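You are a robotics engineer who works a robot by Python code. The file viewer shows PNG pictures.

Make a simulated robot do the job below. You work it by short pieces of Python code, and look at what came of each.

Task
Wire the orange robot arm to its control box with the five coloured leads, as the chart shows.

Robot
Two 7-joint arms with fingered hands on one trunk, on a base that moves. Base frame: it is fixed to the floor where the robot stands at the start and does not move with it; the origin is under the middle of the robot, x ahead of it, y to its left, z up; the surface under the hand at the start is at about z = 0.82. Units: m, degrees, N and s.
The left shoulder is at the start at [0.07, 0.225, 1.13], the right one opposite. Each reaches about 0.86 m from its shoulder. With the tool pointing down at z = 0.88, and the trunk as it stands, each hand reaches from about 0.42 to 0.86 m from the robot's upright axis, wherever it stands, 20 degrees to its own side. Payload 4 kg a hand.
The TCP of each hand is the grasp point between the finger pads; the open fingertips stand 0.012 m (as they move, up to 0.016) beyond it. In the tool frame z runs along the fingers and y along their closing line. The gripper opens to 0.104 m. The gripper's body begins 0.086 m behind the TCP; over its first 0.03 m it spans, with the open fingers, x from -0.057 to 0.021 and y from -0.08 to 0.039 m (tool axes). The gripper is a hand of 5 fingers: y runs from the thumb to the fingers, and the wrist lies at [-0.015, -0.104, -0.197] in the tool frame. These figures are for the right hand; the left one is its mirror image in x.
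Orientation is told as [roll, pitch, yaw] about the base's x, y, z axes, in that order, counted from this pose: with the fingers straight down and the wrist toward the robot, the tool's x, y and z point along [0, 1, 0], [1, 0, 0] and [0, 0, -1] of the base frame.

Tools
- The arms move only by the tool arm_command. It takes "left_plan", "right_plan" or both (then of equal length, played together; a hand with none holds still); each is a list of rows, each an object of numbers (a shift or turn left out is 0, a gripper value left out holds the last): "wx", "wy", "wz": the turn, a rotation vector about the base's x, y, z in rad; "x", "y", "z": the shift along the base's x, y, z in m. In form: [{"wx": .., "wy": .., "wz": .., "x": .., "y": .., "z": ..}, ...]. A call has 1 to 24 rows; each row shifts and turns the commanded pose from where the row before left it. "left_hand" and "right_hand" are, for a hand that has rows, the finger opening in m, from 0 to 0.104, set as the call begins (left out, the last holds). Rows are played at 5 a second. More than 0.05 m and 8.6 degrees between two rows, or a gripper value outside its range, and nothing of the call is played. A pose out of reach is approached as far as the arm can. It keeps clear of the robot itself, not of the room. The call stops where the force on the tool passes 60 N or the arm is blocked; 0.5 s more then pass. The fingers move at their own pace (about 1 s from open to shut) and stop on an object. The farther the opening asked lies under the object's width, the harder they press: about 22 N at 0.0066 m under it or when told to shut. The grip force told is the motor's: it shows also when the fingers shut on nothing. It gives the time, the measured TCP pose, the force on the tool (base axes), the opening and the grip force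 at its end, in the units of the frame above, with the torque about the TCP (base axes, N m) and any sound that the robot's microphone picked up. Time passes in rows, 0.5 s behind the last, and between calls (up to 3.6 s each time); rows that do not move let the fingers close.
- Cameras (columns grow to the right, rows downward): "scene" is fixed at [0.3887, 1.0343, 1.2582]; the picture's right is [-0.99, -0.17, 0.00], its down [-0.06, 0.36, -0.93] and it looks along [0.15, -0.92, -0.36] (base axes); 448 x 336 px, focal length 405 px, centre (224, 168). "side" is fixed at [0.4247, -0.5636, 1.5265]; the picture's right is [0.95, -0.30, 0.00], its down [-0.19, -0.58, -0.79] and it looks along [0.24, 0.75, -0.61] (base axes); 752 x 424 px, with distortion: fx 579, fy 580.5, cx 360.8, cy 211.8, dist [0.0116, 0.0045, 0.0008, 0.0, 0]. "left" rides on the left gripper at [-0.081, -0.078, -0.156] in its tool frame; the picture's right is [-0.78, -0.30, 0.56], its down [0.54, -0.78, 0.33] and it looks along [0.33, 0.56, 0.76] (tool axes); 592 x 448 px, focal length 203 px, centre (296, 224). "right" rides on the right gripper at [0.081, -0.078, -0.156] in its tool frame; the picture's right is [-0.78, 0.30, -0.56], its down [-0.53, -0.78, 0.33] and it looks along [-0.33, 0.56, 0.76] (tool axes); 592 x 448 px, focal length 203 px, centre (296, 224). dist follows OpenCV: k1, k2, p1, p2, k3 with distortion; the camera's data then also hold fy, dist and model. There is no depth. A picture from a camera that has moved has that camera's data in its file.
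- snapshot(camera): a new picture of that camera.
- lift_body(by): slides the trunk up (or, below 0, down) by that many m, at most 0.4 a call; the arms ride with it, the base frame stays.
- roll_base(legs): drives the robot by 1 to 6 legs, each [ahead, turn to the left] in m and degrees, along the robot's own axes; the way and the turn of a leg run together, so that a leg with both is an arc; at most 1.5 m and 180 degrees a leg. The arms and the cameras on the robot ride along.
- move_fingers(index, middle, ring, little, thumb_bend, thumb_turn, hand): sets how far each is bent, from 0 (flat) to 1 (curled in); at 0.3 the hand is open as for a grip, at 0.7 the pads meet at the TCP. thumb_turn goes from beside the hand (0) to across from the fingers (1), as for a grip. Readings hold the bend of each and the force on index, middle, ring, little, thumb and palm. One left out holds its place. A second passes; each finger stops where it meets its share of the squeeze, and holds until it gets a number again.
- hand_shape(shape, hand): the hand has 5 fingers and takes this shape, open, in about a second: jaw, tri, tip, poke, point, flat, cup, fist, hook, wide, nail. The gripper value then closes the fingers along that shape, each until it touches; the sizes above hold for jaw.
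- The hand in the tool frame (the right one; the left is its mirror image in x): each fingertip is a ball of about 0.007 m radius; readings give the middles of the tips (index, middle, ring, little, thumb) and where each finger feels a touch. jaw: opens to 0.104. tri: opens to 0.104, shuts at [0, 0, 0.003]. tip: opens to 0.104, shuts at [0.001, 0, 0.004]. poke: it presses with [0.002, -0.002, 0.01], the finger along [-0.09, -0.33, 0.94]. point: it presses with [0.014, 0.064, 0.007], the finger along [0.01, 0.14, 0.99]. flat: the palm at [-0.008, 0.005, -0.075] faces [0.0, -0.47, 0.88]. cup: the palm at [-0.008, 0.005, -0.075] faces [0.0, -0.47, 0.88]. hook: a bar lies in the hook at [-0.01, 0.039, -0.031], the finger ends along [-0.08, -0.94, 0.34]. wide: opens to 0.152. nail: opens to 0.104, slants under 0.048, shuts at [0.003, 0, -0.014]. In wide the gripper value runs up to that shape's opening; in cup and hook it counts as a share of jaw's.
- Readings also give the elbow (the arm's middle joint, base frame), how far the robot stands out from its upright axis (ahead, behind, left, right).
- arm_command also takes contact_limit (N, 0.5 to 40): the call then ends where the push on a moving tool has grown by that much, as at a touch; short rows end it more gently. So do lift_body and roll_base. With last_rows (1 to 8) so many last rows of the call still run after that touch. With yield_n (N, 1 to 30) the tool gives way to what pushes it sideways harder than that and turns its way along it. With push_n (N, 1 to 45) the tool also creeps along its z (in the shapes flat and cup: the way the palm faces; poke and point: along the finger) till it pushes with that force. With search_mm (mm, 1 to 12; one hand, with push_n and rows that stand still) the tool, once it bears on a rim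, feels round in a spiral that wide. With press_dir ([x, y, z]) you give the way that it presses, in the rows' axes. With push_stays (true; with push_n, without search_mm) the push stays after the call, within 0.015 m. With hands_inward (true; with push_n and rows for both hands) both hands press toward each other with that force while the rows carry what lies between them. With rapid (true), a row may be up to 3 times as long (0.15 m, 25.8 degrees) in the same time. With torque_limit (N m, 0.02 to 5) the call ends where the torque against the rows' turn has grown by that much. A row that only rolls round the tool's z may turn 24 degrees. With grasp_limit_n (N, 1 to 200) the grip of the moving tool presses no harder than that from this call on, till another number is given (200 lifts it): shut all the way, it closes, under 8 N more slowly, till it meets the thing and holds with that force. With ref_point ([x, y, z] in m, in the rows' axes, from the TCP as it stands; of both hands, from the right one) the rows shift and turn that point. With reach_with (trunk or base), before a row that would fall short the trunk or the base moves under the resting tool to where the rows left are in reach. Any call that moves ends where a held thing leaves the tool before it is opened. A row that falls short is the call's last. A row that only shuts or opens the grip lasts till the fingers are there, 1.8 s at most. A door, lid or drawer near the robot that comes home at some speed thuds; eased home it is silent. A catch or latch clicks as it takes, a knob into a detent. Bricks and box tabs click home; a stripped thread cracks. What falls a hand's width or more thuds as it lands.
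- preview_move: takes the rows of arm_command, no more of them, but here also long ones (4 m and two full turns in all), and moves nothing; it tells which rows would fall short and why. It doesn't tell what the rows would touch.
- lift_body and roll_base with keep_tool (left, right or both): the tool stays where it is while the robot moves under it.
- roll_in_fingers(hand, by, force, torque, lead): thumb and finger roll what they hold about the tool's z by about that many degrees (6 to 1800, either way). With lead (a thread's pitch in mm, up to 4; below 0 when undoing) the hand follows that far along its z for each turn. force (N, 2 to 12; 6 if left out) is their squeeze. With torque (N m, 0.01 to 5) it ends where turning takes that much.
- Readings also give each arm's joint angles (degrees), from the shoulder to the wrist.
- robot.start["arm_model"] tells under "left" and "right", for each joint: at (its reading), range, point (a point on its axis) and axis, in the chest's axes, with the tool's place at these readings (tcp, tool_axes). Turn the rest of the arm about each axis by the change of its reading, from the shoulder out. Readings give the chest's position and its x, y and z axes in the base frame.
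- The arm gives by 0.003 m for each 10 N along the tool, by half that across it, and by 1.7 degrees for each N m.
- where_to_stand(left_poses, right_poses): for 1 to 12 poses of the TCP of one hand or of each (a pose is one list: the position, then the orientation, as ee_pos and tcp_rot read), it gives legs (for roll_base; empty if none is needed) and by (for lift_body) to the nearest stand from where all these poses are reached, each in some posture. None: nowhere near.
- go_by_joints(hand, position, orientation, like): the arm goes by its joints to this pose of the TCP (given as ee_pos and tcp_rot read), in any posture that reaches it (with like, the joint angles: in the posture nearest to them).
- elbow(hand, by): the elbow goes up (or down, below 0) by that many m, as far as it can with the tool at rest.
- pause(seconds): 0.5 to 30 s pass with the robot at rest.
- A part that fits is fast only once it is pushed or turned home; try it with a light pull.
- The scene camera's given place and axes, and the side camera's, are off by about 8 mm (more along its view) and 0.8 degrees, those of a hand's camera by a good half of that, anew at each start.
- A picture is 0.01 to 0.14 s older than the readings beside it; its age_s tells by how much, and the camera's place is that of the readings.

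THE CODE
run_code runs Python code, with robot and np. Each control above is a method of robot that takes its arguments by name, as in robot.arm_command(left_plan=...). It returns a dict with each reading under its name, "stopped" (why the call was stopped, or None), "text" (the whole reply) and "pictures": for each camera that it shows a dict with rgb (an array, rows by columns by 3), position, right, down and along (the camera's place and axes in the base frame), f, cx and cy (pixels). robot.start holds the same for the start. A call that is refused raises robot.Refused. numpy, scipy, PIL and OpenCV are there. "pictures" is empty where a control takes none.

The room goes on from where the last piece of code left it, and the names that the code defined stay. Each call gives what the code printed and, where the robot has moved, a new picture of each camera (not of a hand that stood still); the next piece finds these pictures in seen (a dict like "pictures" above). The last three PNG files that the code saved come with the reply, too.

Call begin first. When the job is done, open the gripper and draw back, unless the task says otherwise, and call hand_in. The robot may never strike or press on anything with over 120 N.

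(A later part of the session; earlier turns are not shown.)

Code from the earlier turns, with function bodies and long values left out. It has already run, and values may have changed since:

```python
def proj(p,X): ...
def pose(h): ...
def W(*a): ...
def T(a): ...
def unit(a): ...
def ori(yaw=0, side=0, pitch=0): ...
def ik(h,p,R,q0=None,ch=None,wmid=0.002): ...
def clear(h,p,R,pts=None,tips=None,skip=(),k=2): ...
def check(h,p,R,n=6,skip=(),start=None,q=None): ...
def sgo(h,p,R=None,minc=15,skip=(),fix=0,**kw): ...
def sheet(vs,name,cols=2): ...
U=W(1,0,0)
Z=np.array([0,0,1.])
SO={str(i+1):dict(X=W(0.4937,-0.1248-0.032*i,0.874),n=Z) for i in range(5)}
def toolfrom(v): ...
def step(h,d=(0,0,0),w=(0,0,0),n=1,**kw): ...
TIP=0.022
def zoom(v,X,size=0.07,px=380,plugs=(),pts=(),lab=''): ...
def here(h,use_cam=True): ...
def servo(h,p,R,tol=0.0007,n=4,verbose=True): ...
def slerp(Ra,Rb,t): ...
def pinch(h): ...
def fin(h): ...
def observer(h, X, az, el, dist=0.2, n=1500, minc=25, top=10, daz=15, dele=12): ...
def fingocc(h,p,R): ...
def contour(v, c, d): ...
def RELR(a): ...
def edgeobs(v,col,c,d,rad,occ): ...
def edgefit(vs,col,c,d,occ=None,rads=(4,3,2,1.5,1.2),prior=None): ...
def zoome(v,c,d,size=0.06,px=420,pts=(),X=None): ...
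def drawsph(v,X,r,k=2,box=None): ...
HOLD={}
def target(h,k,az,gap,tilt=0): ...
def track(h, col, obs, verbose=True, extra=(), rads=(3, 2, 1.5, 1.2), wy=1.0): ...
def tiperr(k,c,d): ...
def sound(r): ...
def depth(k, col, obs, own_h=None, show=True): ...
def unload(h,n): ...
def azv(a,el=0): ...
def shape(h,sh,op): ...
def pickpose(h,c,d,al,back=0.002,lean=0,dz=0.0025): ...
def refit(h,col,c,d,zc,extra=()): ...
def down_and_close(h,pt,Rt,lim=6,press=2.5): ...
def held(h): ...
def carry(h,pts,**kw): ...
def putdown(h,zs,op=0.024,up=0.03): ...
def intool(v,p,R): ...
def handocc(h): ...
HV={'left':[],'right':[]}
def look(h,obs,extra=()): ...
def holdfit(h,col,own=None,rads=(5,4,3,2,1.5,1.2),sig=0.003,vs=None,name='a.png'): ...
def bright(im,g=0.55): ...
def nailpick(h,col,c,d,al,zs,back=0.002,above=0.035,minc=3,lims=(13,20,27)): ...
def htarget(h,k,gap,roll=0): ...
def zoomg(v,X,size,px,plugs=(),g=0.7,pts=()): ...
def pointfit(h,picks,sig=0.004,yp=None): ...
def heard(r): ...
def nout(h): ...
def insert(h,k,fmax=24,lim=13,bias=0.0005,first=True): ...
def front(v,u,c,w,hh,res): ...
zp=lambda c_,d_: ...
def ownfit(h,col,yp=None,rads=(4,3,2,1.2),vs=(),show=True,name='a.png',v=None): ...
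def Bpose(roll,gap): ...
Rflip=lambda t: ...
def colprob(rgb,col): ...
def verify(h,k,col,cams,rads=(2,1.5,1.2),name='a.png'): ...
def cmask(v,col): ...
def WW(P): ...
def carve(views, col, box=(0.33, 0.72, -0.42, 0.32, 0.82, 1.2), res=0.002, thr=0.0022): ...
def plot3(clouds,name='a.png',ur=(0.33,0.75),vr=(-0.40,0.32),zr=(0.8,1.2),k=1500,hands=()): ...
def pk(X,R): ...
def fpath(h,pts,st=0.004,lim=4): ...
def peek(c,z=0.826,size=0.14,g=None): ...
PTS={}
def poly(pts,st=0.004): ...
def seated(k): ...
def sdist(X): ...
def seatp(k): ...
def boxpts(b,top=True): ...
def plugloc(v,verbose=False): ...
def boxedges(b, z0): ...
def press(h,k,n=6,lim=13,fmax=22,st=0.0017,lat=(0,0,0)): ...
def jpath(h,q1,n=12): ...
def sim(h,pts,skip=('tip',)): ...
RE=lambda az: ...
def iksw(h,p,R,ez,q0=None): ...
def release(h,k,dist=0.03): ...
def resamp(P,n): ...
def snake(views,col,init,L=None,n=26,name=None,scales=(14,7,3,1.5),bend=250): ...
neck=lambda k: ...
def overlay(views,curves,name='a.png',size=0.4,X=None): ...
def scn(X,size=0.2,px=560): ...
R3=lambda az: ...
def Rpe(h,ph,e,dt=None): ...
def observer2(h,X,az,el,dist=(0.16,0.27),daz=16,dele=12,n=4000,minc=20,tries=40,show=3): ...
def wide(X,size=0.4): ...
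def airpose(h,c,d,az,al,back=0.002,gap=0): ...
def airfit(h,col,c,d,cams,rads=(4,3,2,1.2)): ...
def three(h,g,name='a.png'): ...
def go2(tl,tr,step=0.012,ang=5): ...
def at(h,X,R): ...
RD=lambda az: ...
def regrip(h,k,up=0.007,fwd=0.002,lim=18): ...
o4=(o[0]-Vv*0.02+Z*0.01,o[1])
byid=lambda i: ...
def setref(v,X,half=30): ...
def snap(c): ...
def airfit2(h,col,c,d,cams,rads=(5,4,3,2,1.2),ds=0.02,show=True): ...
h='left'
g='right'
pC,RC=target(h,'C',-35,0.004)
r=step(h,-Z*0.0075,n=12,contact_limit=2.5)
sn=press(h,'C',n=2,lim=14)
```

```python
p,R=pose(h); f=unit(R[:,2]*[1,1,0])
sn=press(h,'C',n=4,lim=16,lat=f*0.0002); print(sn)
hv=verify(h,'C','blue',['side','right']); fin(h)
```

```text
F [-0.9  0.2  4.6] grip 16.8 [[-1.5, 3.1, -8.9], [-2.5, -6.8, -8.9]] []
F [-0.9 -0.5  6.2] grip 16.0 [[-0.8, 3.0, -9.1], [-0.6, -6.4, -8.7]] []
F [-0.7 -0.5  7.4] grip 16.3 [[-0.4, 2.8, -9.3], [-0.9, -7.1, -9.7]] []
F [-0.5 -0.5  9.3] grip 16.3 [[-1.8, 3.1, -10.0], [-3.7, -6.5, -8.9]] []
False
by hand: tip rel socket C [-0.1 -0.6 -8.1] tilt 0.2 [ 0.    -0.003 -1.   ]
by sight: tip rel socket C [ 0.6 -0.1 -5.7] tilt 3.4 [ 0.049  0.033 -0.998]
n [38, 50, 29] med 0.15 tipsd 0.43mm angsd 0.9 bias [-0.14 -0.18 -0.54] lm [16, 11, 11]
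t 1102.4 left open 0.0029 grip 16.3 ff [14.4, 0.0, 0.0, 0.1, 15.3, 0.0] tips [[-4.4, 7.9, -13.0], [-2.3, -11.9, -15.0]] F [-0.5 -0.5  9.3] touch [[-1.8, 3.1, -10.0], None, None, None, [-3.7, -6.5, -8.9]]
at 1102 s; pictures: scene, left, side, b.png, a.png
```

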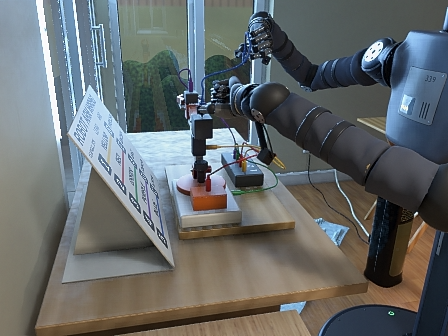

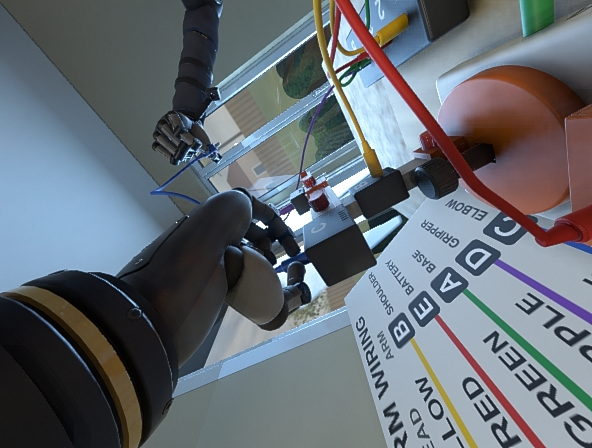

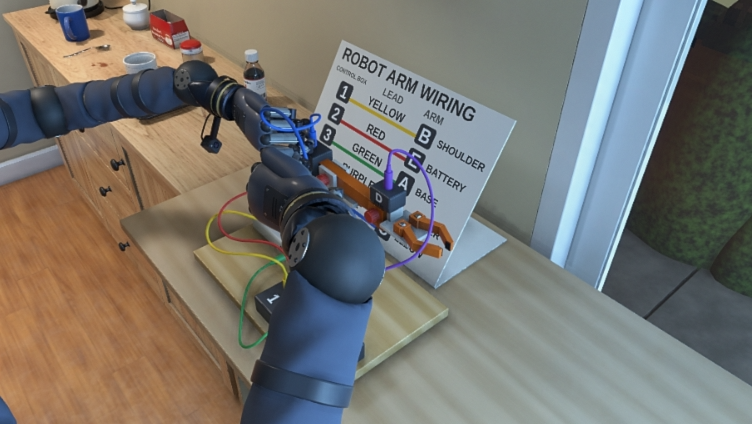

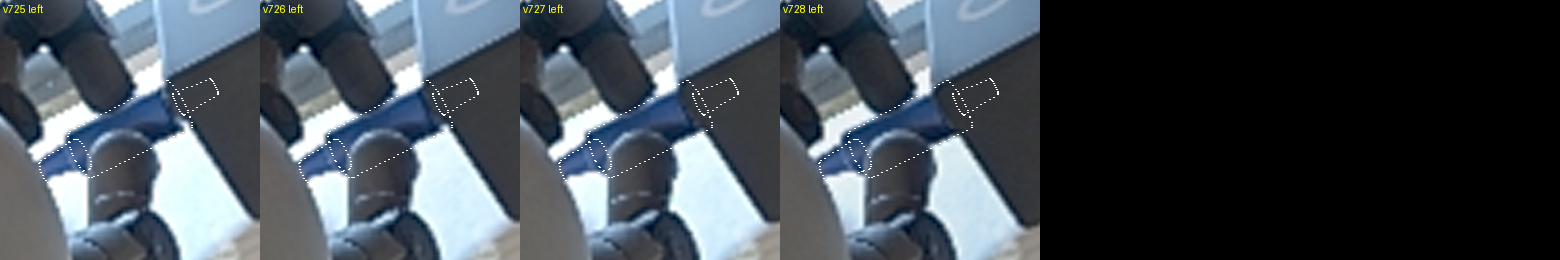

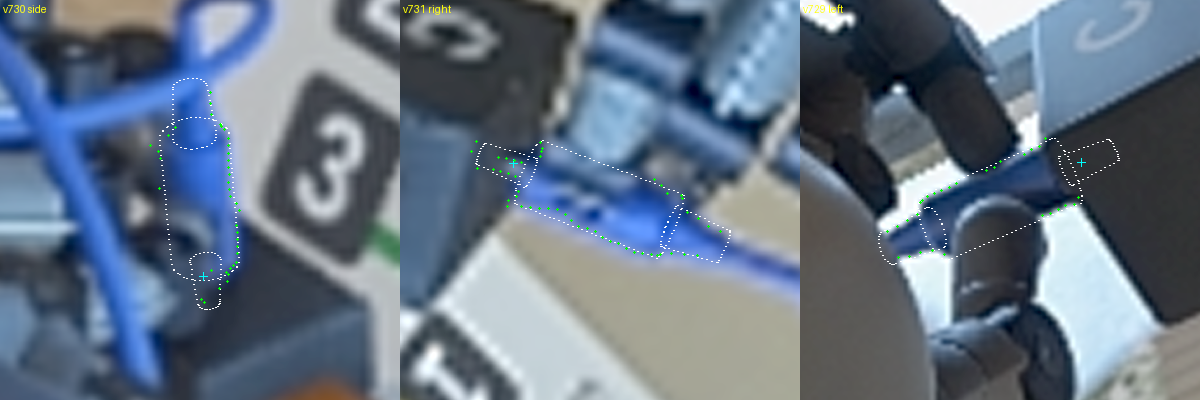

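```python
sn=press(h,'C',n=4,lim=18,fmax=18,lat=W(0.0002,0.0001,0)); print(sn)
hv=verify(h,'C','blue',['side','right']); fin(h)
```

```text
F [-1.5  0.8  9. ] grip 17.8 [[-1.6, 3.0, -10.3], [-2.3, -6.9, -10.1]] []
F [-0.8  0.3  7. ] grip 18.1 [[-1.6, 2.6, -9.9], [-2.0, -6.8, -11.0]] ['heard: snap']
F [-0.4  0.1 10.8] grip 18.4 [[-1.9, 2.4, -9.9], [-1.4, -6.8, -9.7]] []
True
by hand: tip rel socket C [  0.2  -0.5 -11.9] tilt 0.1 [-0.    -0.001 -1.   ]
by sight: tip rel socket C [  0.2   0.4 -10.6] tilt 1.3 [ 0.018  0.013 -1.   ]
n [34, 47, 22] med 0.14 tipsd 0.50mm angsd 1.0 bias [ 0.02  0.03 -0.5 ] lm [16, 10, 11]
t 1104.9 left open 0.0031 grip 18.4 ff [16.9, 0.1, 0.0, 0.1, 17.3, 0.0] tips [[-5.1, 6.9, -12.9], [-2.8, -11.2, -14.7]] F [-0.4  0.1 10.8] touch [[-1.9, 2.4, -9.9], None, None, None, [-1.4, -6.8, -9.7]]
at 1105 s; pictures: scene, left, side, b.png, a.png
```

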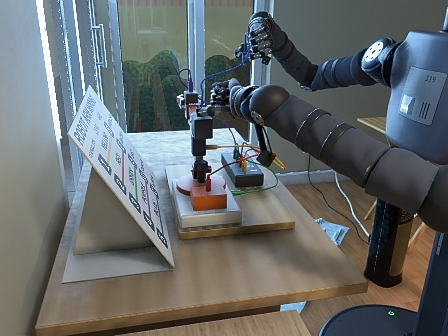

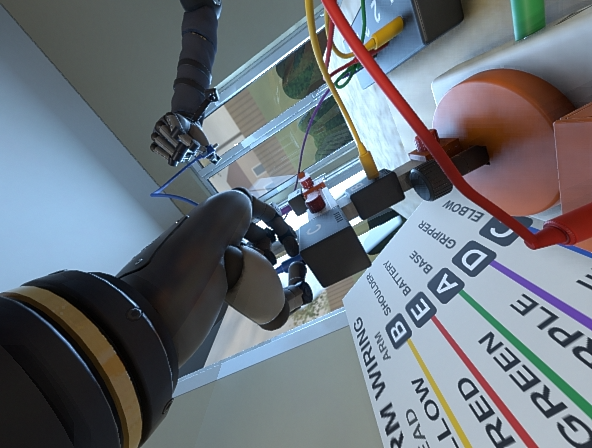

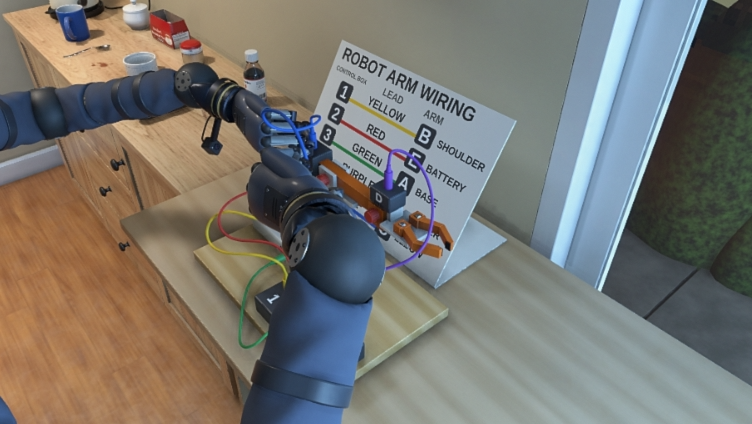

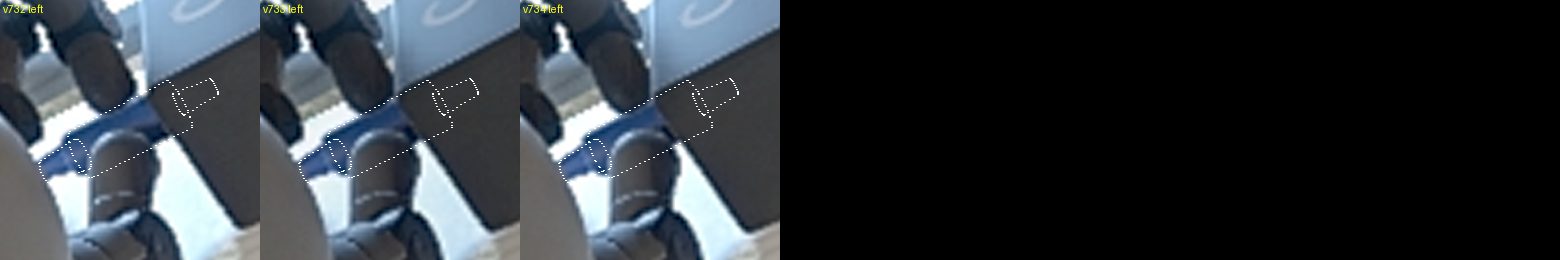

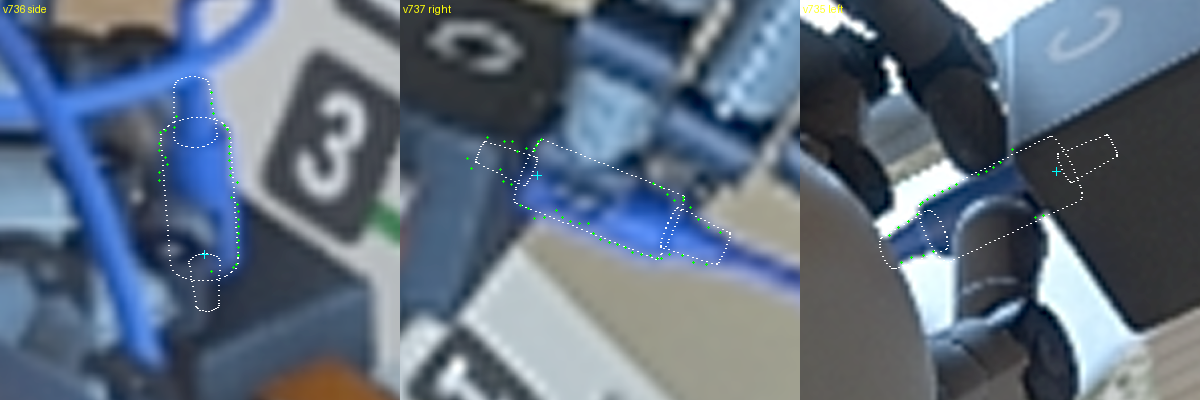

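```python
back=release(h,'C',0.035); seated('C')
step(h,back*0.04+Z*0.01,n=4); fin(g)
sd=snap('side'); ro=snap('right'); lo=snap('left')
sheet([zoomg(v,seatp('C')[0],0.07,480,[seatp('C')]) for v in (sd,ro,lo)],'a.png',3)
```

```text
t 1109.2 left open 0.0035 grip 17.5 ff [18.6, 0.0, 0.1, 0.1, 17.5, 0.1] tips [[-4.2, 6.9, -14.2], [-4.2, -11.8, -14.4]] F [-0.5  0.1  1.2] touch [[-1.3, 3.5, -10.0], None, None, None, [0.2, -7.1, -8.5]]
back [-0.8178  0.5755  0.    ]
t 1112.4 left open 0.0214 grip 0.0 ff [0.1, 0.0, 0.0, 0.0, 0.0, 0.0] tips [[-2.1, 18.0, -13.3], [-2.3, -18.8, -15.1]] F [0.2 0.7 0. ] touch None
t 1113.8 right open 0.0045 grip 8.1 ff [7.9, 0.1, 0.1, 0.0, 7.8, 0.0] tips [[3.6, 7.3, -14.5], [3.4, -14.0, -14.0]] F [-0.4  0.5  0.2] touch [[3.3, 3.1, -13.6], None, None, None, [3.5, -7.8, -14.0]]
at 1114 s; pictures: scene, left, side, a.png
```

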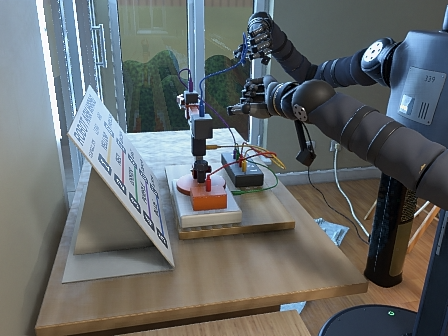

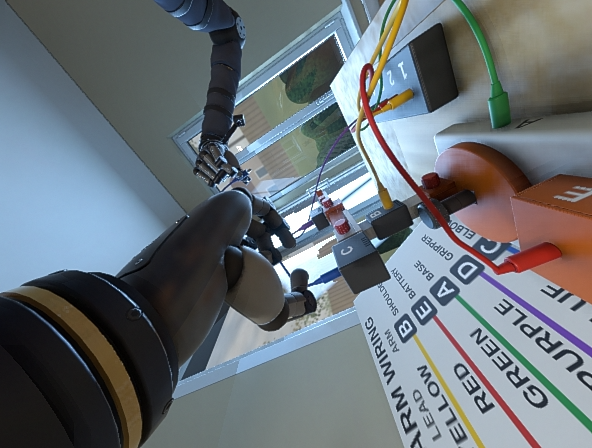

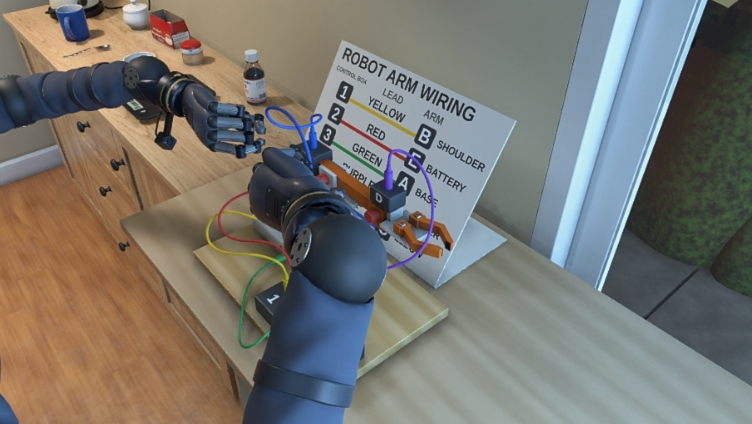

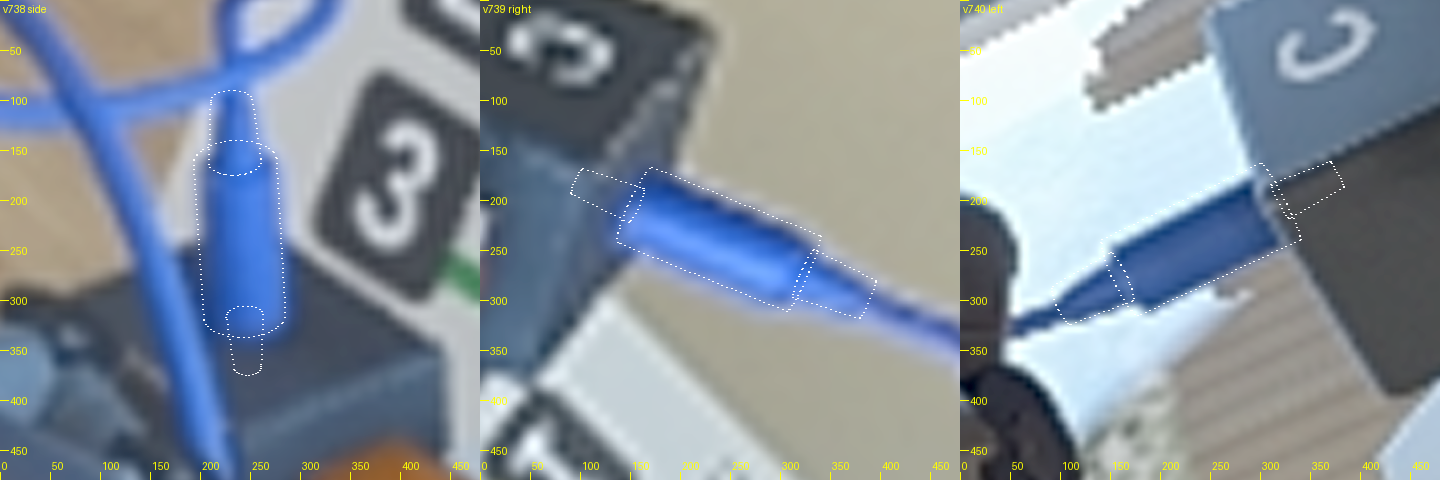

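```python
h='right';g='left'
for az in (25,35,45):
    p,R=target(h,'5',az,-0.008,6); q,e,mg,pts=ik(h,p,R); print(az,q.round(0),round(mg),round(e,1),clear(h,p,R,pts,skip=('tip',),k=5))
p5,R5=target(h,'5',35,0.025,6); X5=p5+R5@pinch(h); print(T(X5))
path=[(W(0.46,-0.25,1.06),slerp(pose(h)[1],R5,0.5)),(W(0.462,-0.268,0.96),R5),(X5,R5)]
sim(h,path)
print('o4 cam',T(o4[0]+o4[1]@np.array([-0.081,-0.078,-0.156])), 'left cam now',T(lo['position']))
```

```text
25 [   2.   42.    5.  109.  104.  -66. -131.] 35 0.0 [(1, 'plug4', 'index'), (8, 'purc', 'index'), (10, 'cbox', 'index'), (28, 'plug3', 'index'), (29, 'grnc', 'c_ring')]
35 [   9.   44.    1.  102.  111.  -74. -138.] 34 0.0 [(6, 'plug4', 'index'), (10, 'cbox', 'index'), (12, 'purc', 'index'), (32, 'plug3', 'index'), (33, 'grnc', 'c_ring')]
45 [  16.   44.   -4.   94.  115.  -85. -144.] 28 0.0 [(10, 'cbox', 'index'), (11, 'plug4', 'index'), (16, 'purc', 'index'), (33, 'table', 'cam'), (36, 'plug3', 'index')]
[ 0.495  -0.2506  0.924 ]
[ 0.46 -0.25  1.06] ([(85, 'purc', 'thumb'), (106, 'grip', 'thumb'), np.float64(1.0)], 27, np.float64(0.0), array([  17.,   51.,   12.,  117.,  115.,  -76., -113.]))
[ 0.46 -0.27  0.96] ([(53, 'purc', 'thumb'), (82, 'grnc', 'index'), np.float64(0.67)], 27, np.float64(0.0), array([   7.,   46.,   12.,  111.,  114.,  -80., -128.]))
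[ 0.5  -0.25  0.92] ([(11, 'purc', 'index'), (14, 'plug4', 'index'), np.float64(1.0)], 34, np.float64(0.0), array([  11.,   43.,    4.,  104.,  109.,  -78., -132.]))
o4 cam [ 0.5308 -0.0579  1.092 ] left cam now [0.4656 0.159  1.0168]
at 1114 s; pictures: none, as the robot has not moved
```

```python
p5,R5=target(h,'5',40,0.025,6)
path=[(W(0.46,-0.25,1.06),slerp(pose(h)[1],R5,0.5)),(W(0.468,-0.270,0.945),R5)]
ok=carry(h,path); print(ok)
sd=snap('side'); ro=snap('right'); lo=snap('left'); sc=snap('scene')
X0=W(0.53,-0.16,1.02)
sheet([bright(zoom(v,X0,0.42,620),0.8) for v in (sd,sc,lo)],'a.png',3)
```

```text
right T [ 0.4689 -0.2419  1.0565] err [-2.6 -0.8 -0.5] 0.2deg F [-0.7 -0.3 -0.3] open 0.0046 grip 7.9 q [  14   65    4  116  129  -65 -124] [(84, 'purc', 'thumb'), (105, 'grip', 'thumb'), np.float64(1.0)]
right T [ 0.4807 -0.2595  0.9413] err [ 2.1  0.7 -0. ] 0.3deg F [ 0.9 -0.7  0.4] open 0.0044 grip 8.5 q [  10   58   -2  104  126  -73 -140] [(48, 'purc', 'thumb'), (76, 'grnc', 'index'), np.float64(0.67)]
t 1118.4 right open 0.0044 grip 8.5 ff [7.8, 0.1, 0.0, 0.0, 7.9, 0.1] tips [[4.4, 7.0, -13.8], [1.3, -13.2, -14.8]] F [ 0.9 -0.7  0.4] touch [[3.4, 3.1, -12.5], None, None, None, [3.7, -8.2, -14.2]]
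True
at 1119 s; pictures: scene, right, side, a.png
```

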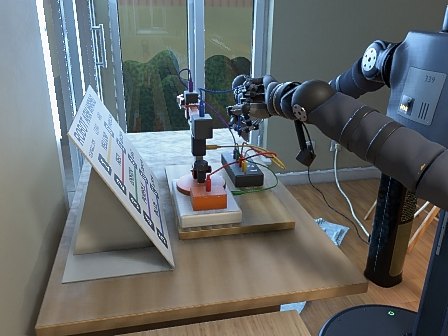

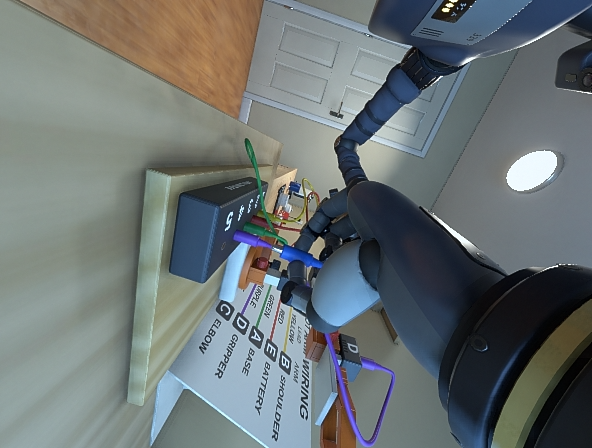

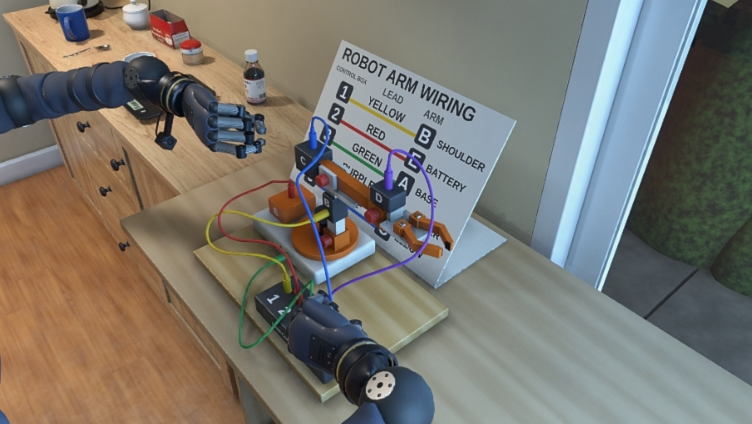

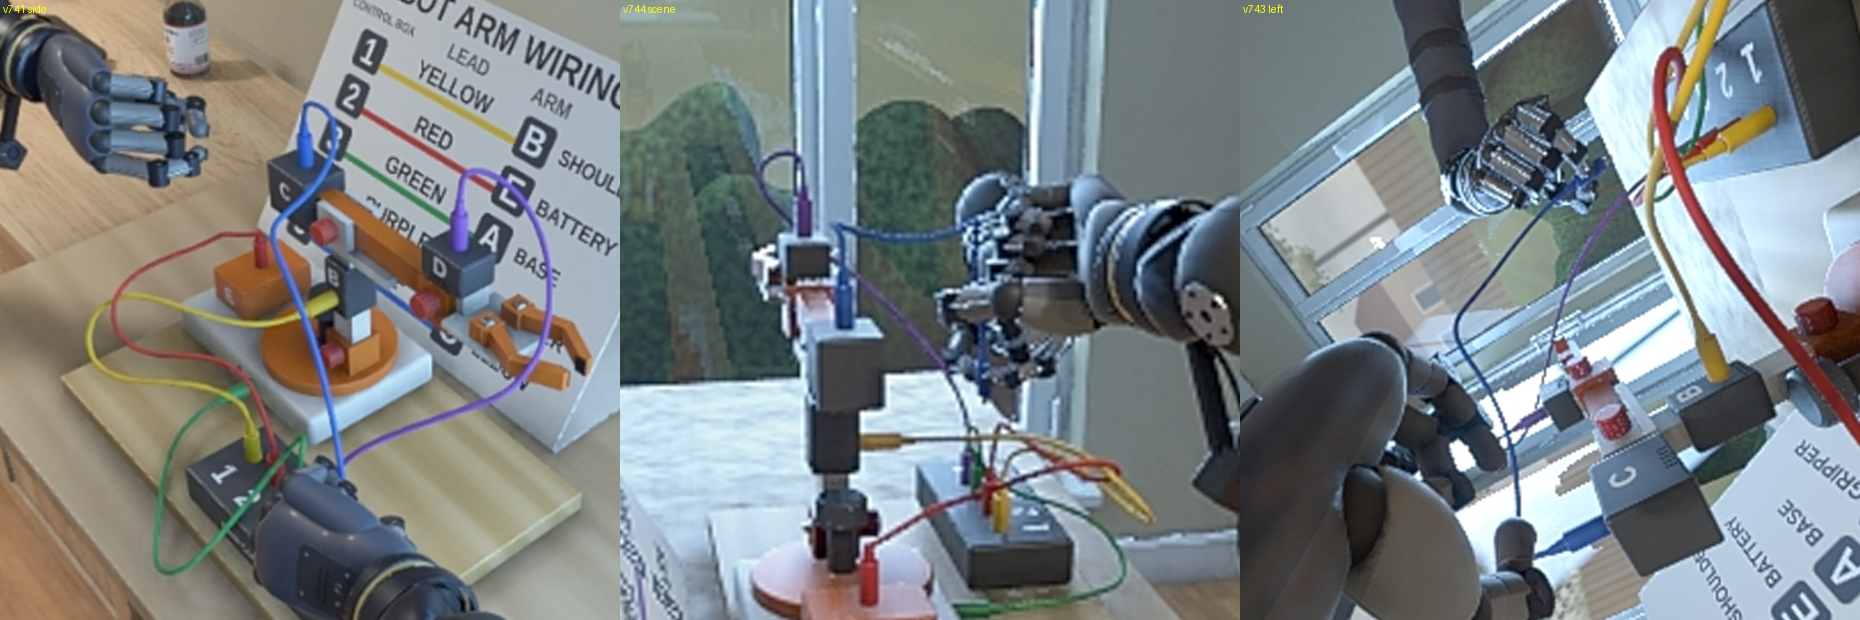

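```python
PTS['bluc']=(poly([(0.615,-0.039,1.08),(0.615,-0.05,1.105),(0.6,-0.09,1.105),(0.55,-0.125,1.10),(0.51,-0.16,1.09),(0.495,-0.2,1.05),(0.49,-0.235,1.0)]),0.012)
bl=PTS.pop('bluc')
p5,R5=target(h,'5',40,0.02,6)
sgo(h,p5,R5,minc=5,skip=('tip',),step=0.008); fin(h)
PTS['bluc']=bl
```

```text
right T [ 0.5057 -0.2399  0.9155] err [0.2 0.9 0.2] 0.4deg F [1.  0.6 0.2] open 0.0043 grip 8.6 q [  15   53   -8  100  122  -73 -141] [(12, 'purc', 'index'), (13, 'plug4', 'index'), np.float64(1.0)]
t 1120.2 right open 0.0043 grip 8.6 ff [7.9, 0.1, 0.0, 0.1, 7.8, 0.0] tips [[3.8, 7.7, -11.9], [1.3, -13.2, -14.8]] F [1.  0.6 0.2] touch [[3.6, 3.0, -13.2], None, None, None, [3.0, -7.9, -15.4]]
at 1120 s; pictures: scene, right, side
```

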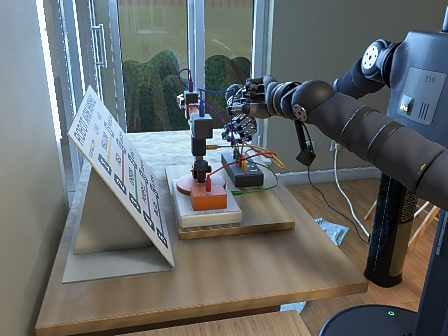

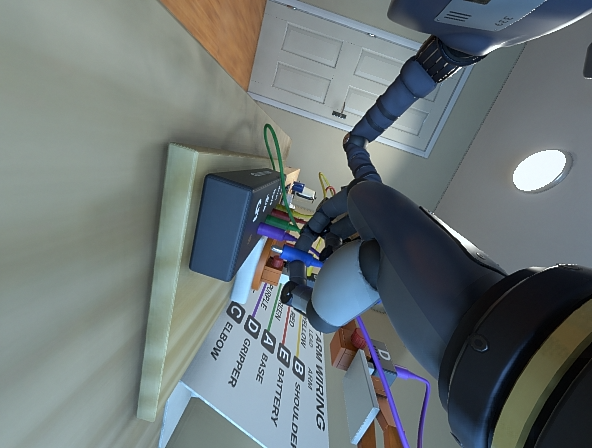

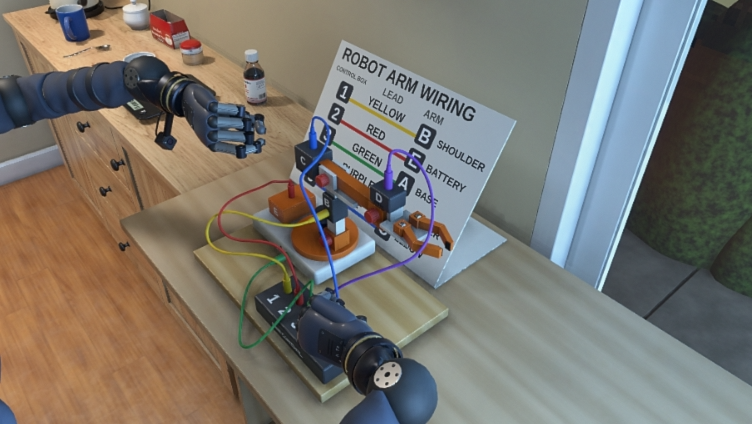

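```python
o5=(o4[0]+W(0.005,0.025,0.0),o4[1])
st=pose(g); q=None
Rn=pose(g)[1]
wp=[(W(0.49,0.06,1.15),slerp(Rn,ori(-30,-10,0),0.5)),(W(0.44,0.02,1.12),ori(-30,-10,0)),o5]
for p,R in wp:
    c=check(g,p,R,n=8,start=st,q=q); q=c[3]; st=(p,R); print(T(p).round(2),c)
```

```text
[0.49 0.06 1.15] ([(64, 'Cbox', 'tip_thumb'), (73, 'bluc', 'tip_index'), np.float64(0.12)], 17, np.float64(0.0), array([ 93.,  51., -62., 127.,  73., -56.,   1.]))
[0.44 0.02 1.12] ([(131, 'bluc', 'index'), (149, 'plugC', 'index'), np.float64(1.0)], 18, np.float64(0.0), array([112.,  38., -79., 117.,  92., -74.,  58.]))
[ 0.37 -0.11  1.03] ([(42, 'redc', 'index'), (44, 'bluc', 'cam'), np.float64(1.0)], 33, np.float64(0.0), array([ 73.,  23., -69.,  98., 124., -75., 126.]))
at 1120 s; pictures: none, as the robot has not moved
```

```python
for p,R in wp: sgo(g,p,R,minc=20,step=0.025)
HV[h]=[]; own=look(h,g); holdfit(h,'blue',own,rads=(4,3,2,1.5,1.2)); fin(h)
lo=snap(g); bright(zoom(lo,SO['5']['X']+Z*0.02,0.12,700,pts=[SO['5']['X']]),0.7).save('b.png')
```

```text
left T [0.4907 0.0604 1.1521] err [0.7 0.4 2.1] 0.2deg F [-0.7 -1.   0. ] open 0.0214 grip 0.0 q [ 89  49 -57 126  73 -60   0] [(70, 'Cbox', 'tip_thumb'), (76, 'bluc', 'tip_index'), np.float64(0.17)]
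left T [0.4404 0.019  1.1166] err [ 0.4 -1.  -3.4] 0.1deg F [0.  0.1 0.7] open 0.0214 grip 0.2 q [ 96  33 -62 117  84 -87  58] [(131, 'bluc', 'index'), (149, 'plugC', 'index'), np.float64(1.0)]
left T [ 0.3703 -0.1079  1.0304] err [-0.4  0.3  2.2] 0.2deg F [0.2 0.1 0.1] open 0.0214 grip 0.1 q [ 72  22 -67  99 122 -76 127] [(42, 'redc', 'index'), (44, 'bluc', 'cam'), np.float64(1.0)]
lm 9 [2]
hold [  5.3  -2.1 -12.1] [ 0.965 -0.097  0.245] alpha 75.8 tip moved [ 0.4 -1.4 -0.3] n [43, 51] med 0.20 tipsd 0.53mm angsd 1.3 bias [-0.14 -0.25]
t 1128.7 right open 0.0043 grip 8.4 ff [8.1, 0.0, 0.1, 0.1, 8.0, 0.0] tips [[3.8, 7.7, -11.9], [3.2, -12.6, -15.3]] F [ 0.3  0.5 -0.4] touch [[3.4, 3.6, -13.2], None, None, None, [3.3, -8.1, -15.3]]
at 1129 s; pictures: scene, left, side, a.png, b.png
```

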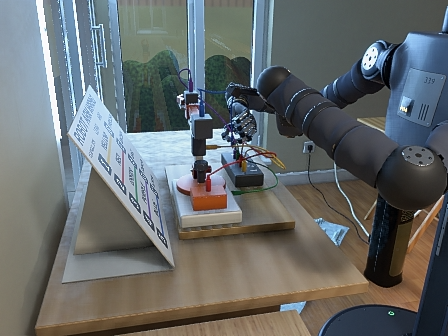

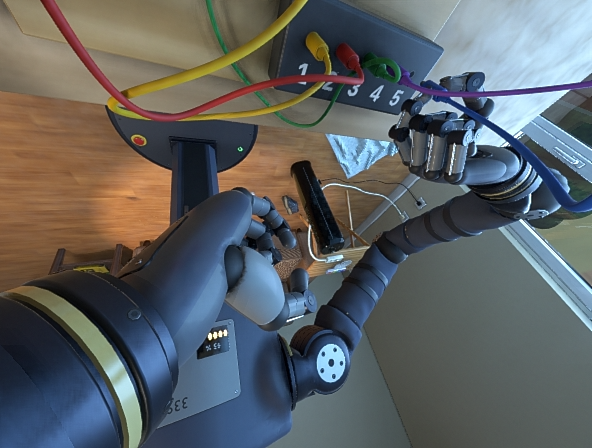

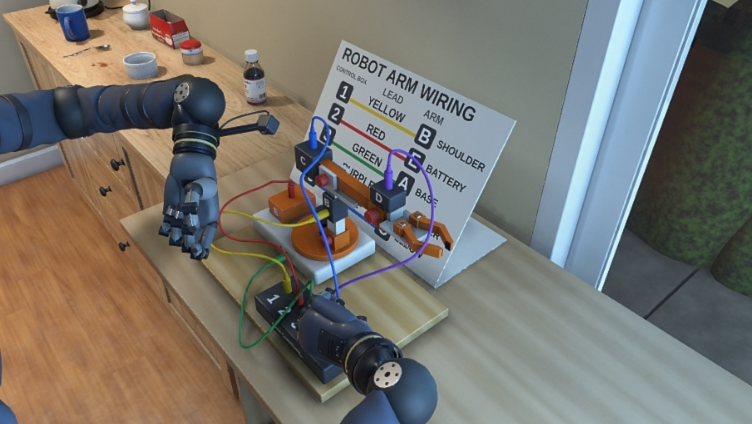

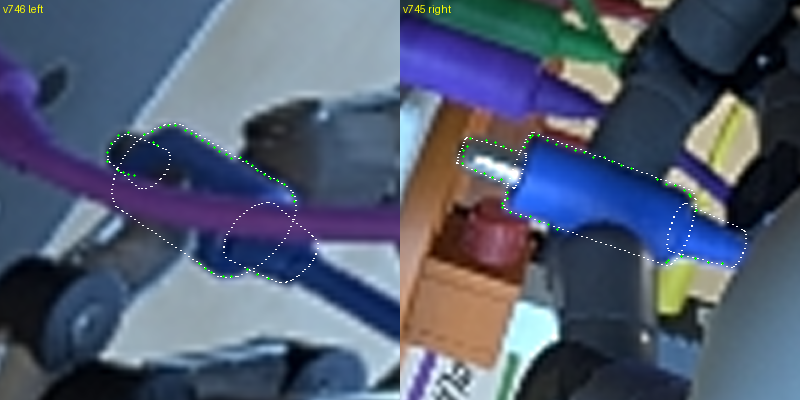

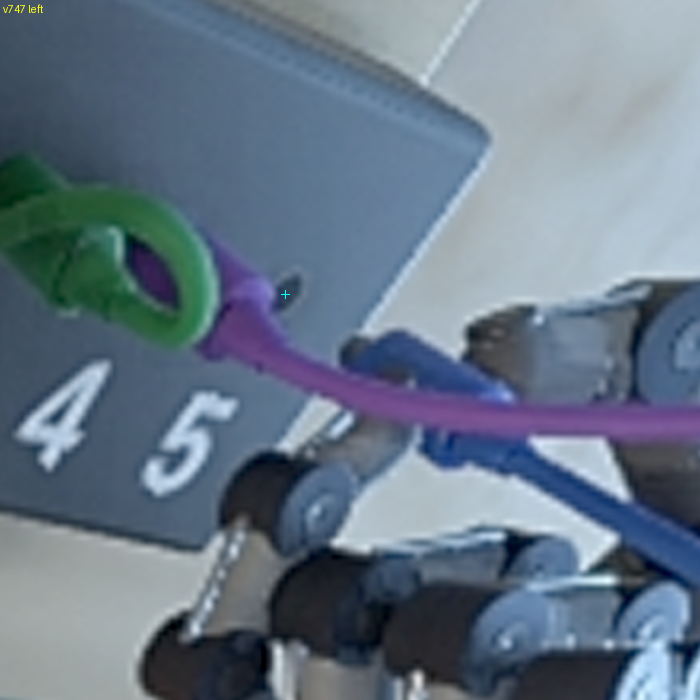

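```python
p,R=pose(g); sgo(g,p+W(0.015,-0.005,0),R,minc=15,step=0.008)
p5,R5=target(h,'5',40,0.010,6); sgo(h,p5,R5,minc=4,skip=('tip',),step=0.005)
HV[h]=[]; own=look(h,g); holdfit(h,'blue',own,rads=(3,2,1.5,1.2),name='b.png')
p5,R5=target(h,'5',40,0.004,6); servo(h,p5,R5,tol=0.0006)
hv=verify(h,'5','blue',[g]); fin(h)
```

```text
left T [ 0.3867 -0.1149  1.0314] err [ 1.4 -2.1  1. ] 0.3deg F [-0.  -0.1  0. ] open 0.0214 grip 0.0 q [ 73  21 -67  94 123 -78 125] [(29, 'bluc', 'cam'), (38, 'plugC', 'cam'), np.float64(1.0)]
right T [ 0.5043 -0.2419  0.9067] err [-0.6 -0.4 -0.1] 0.3deg F [-0.4 -0.5 -0.4] open 0.0043 grip 7.5 q [  11   52   -6   99  125  -71 -145] [(9, 'bluc', 'c_little'), (12, 'plug4', 'index'), np.float64(0.17)]
lm 12 [3]
hold [  5.7  -2.2 -12.1] [ 0.971 -0.094  0.22 ] alpha 77.2 tip moved [ 0.5 -0.1 -0.5] n [37, 43] med 0.11 tipsd 0.60mm angsd 1.5 bias [-0.05 -0.08]
servo right left over mm [ 0.2 -1.4  0.8] deg 0.5 lm 11
by hand: tip rel socket 5 [-0.3  1.3  3.3] tilt 6.4 [-0.087 -0.069 -0.994]
by sight: tip rel socket 5 [-0.5  1.   3.2] tilt 6.6 [-0.087 -0.076 -0.993]
n [35, 46] med 0.14 tipsd 0.67mm angsd 1.2 bias [-0.32 -0.18] lm [2, 11]
t 1132.1 right open 0.0043 grip 7.3 ff [8.1, 0.0, 0.1, 0.0, 8.0, 0.1] tips [[3.8, 7.7, -11.9], [3.2, -12.6, -15.3]] F [-0.7 -0.6  0.4] touch [[3.2, 3.2, -12.5], None, None, None, [2.9, -8.0, -14.7]]
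at 1132 s; pictures: scene, right, left, side, b.png, a.png
```

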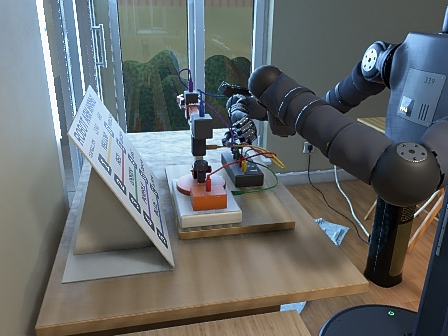

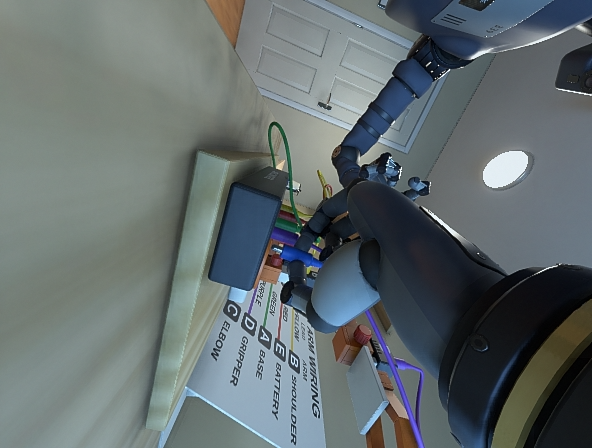

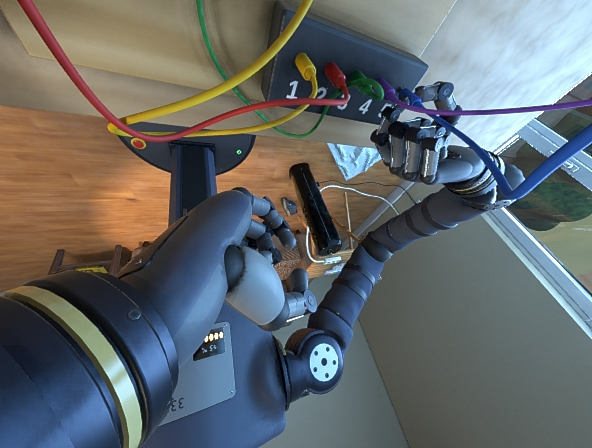

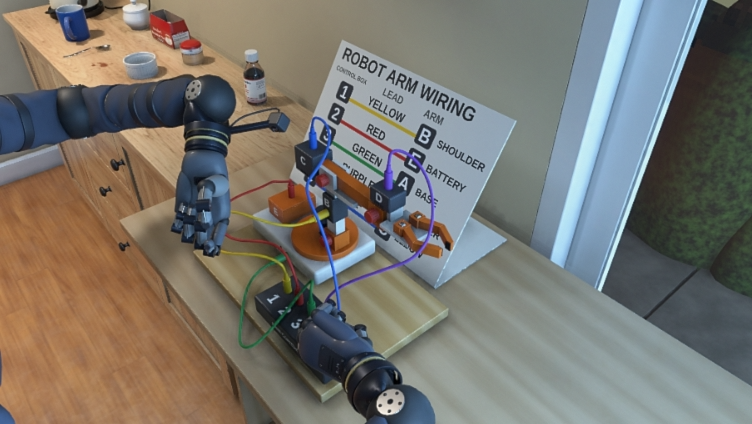

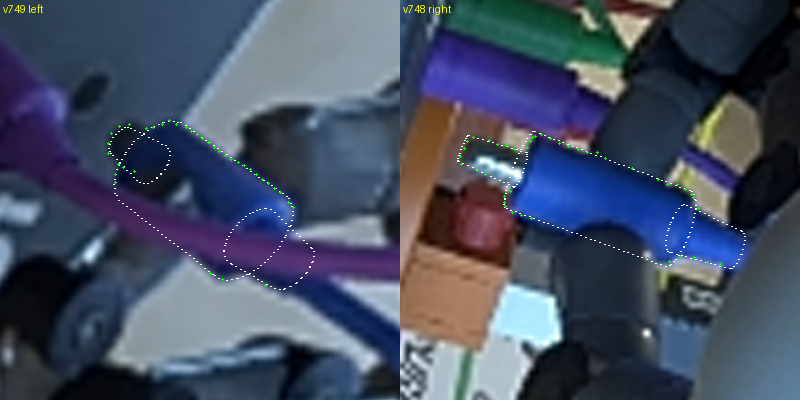

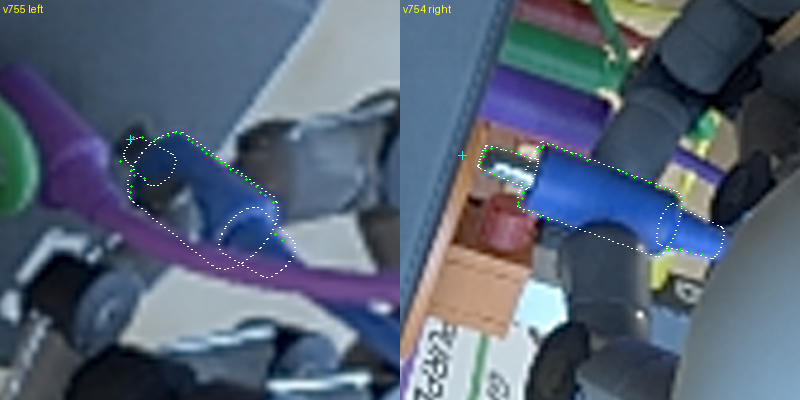

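```python
for t in (6,3,0):
    p,R=target(h,'5',40,-0.010,t); q,e,mg,pts=ik(h,p,R); print(t,q.round(0),round(mg),clear(h,p,R,pts,skip=('tip',),k=5))
v=byid(749); uv=proj(v,SO['5']['X']); print(uv,v['nlm'],v['cx'],v['cy'])
x0,y0=int(round(uv[0]))-6,int(round(uv[1]))-6
G=v['rgb'][y0:y0+13,x0:x0+13].astype(int)
print(x0,y0); print(G[...,1])
```

```text
6 [  10.   38.    6.   97.  113.  -83. -144.] 28 [(8, 'cbox', 'thumb'), (9, 'plug4', 'index'), (13, 'table', 'cam'), (15, 'purc', 'index'), (35, 'plug3', 'index')]
3 [   9.   35.    8.   96.  113.  -84. -146.] 26 [(4, 'table', 'cam'), (8, 'cbox', 'thumb'), (11, 'plug4', 'index'), (16, 'purc', 'index'), (36, 'plug3', 'index')]
0 [   8.   32.   11.   96.  113.  -86. -148.] 24 [(-4, 'table', 'cam'), (8, 'cbox', 'thumb'), (12, 'plug4', 'index'), (18, 'purc', 'index'), (37, 'plug3', 'index')]
[398.5619  89.2849] 3 296.0 224.0
393 83
[[ 63  64  65  65  66  66  66  68  68  70  69  72  72]
 [ 65  64  65  65  65  65  66  68  68  69  70  72  75]
 [ 63  62  61  62  61  65  68  72  68  66  69  71  74]
 [ 60  60  59  60  61  71  60  66  73  68  68  70  73]
 [ 58  57  58  58  59  36  30  37  68  67  68  70  72]
 [ 63  54  54  62  33  28  27  38  75  64  66  70  72]
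 [ 95  80  63  37  24  27  31  57  66  63  65  69  72]
 [ 84 101  63  24  22  27  36  61  62  63  67  69  73]
 [ 70 109  62  29  30  45  63  60  63  64  66  71  74]
 [ 62 100  57  57  66  67  59  58  63  65  66  70  74]
 [ 50  62  46  52  56  58  58  62  70  66  48  47  65]
 [ 39  55  47  51  58  59  61  65  55  27  23  27  37]
 [ 35  49  54  51  61  62  65  66  31  23  26  32  30]]
at 1132 s; pictures: none, as the robot has not moved
```

```python
v=dict(byid(749)); v['cx']-=0.65; v['cy']-=0.4
setref(v,SO['2']['X']+U*0.005,30)
hv=verify(h,'5','blue',[g]); HOLD[h]=hv
p,R=here(h); tip=p+R@(hv[0]+hv[1]*TIP); e=SO['5']['X']-tip; print(T(e)*1000)
step(h,e*[1,1,0],n=2)
hv=verify(h,'5','blue',[g])
```

```text
ref shift [ 0.13 -0.11] 0.995
by hand: tip rel socket 5 [-0.3  1.3  3.3] tilt 6.4 [-0.087 -0.069 -0.994]
by sight: tip rel socket 5 [-0.8  0.   3.8] tilt 8.3 [-0.102 -0.102 -0.99 ]
n [37, 47] med 0.14 tipsd 0.71mm angsd 1.6 bias [-0.21  0.02] lm [-1, 11]
[ 0.7777 -0.0282 -3.7692]
ref shift [ 0.08 -0.07] 0.997
by hand: tip rel socket 5 [-0.5 -1.4  3.1] tilt 8.2 [-0.101 -0.101 -0.99 ]
by sight: tip rel socket 5 [-0.8 -1.6  2.8] tilt 8.5 [-0.107 -0.1   -0.989]
n [40, 46] med 0.15 tipsd 0.74mm angsd 1.3 bias [-0.43 -0.03] lm [-1, 12]
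at 1133 s; pictures: scene, side, a.png
```

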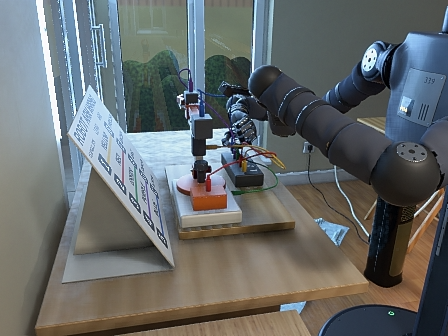

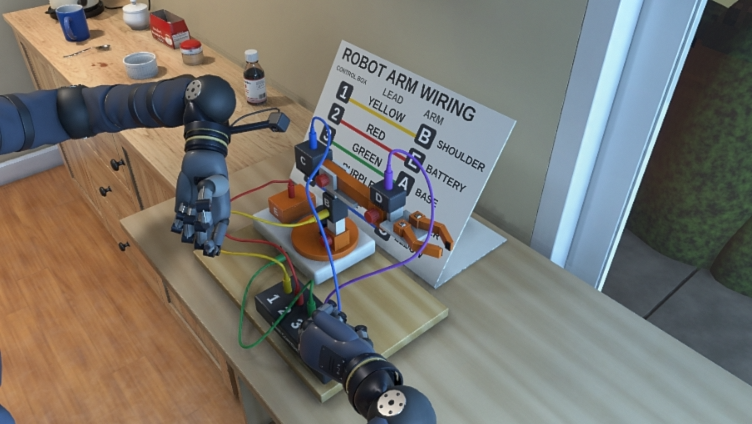

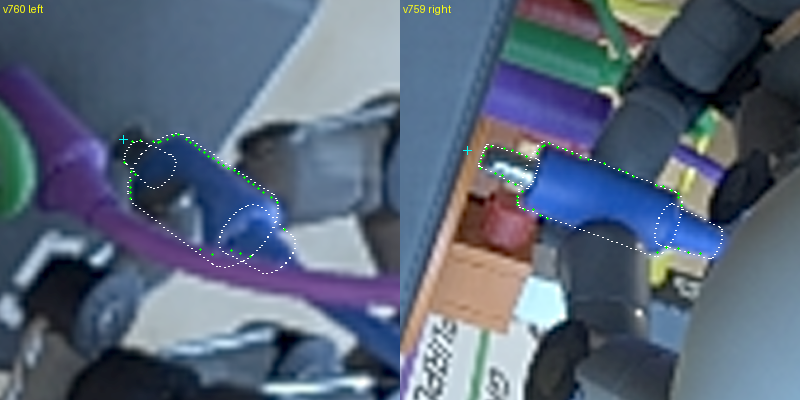

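```python
v2=snap(g); ro=snap(h); p,R=toolfrom(ro); ct,dt=hv; c=p+R@ct; d=R@dt
X5=SO['5']['X']
sheet([zoomg(v,X5,0.03,520,[],pts=[X5]),zoomg(v2,X5,0.03,520,[(c,d)],pts=[X5]),zoomg(ro,X5,0.05,520,[(c,d)],pts=[X5,SO['4']['X']])],'a.png',3)
tiperr('5',c,d); pk_,Rk_=pose(h); tiperr('5',pk_+Rk_@ct,Rk_@dt)
```

```text
ref shift [ 0.07 -0.06] 0.997
tip rel socket 5 [-0.8 -1.7  2.8] tilt 8.5 [-0.107 -0.1   -0.989]
tip rel socket 5 [-1.3 -1.8  4.6] tilt 8.4 [-0.106 -0.1   -0.989]
at 1133 s; pictures: a.png
```

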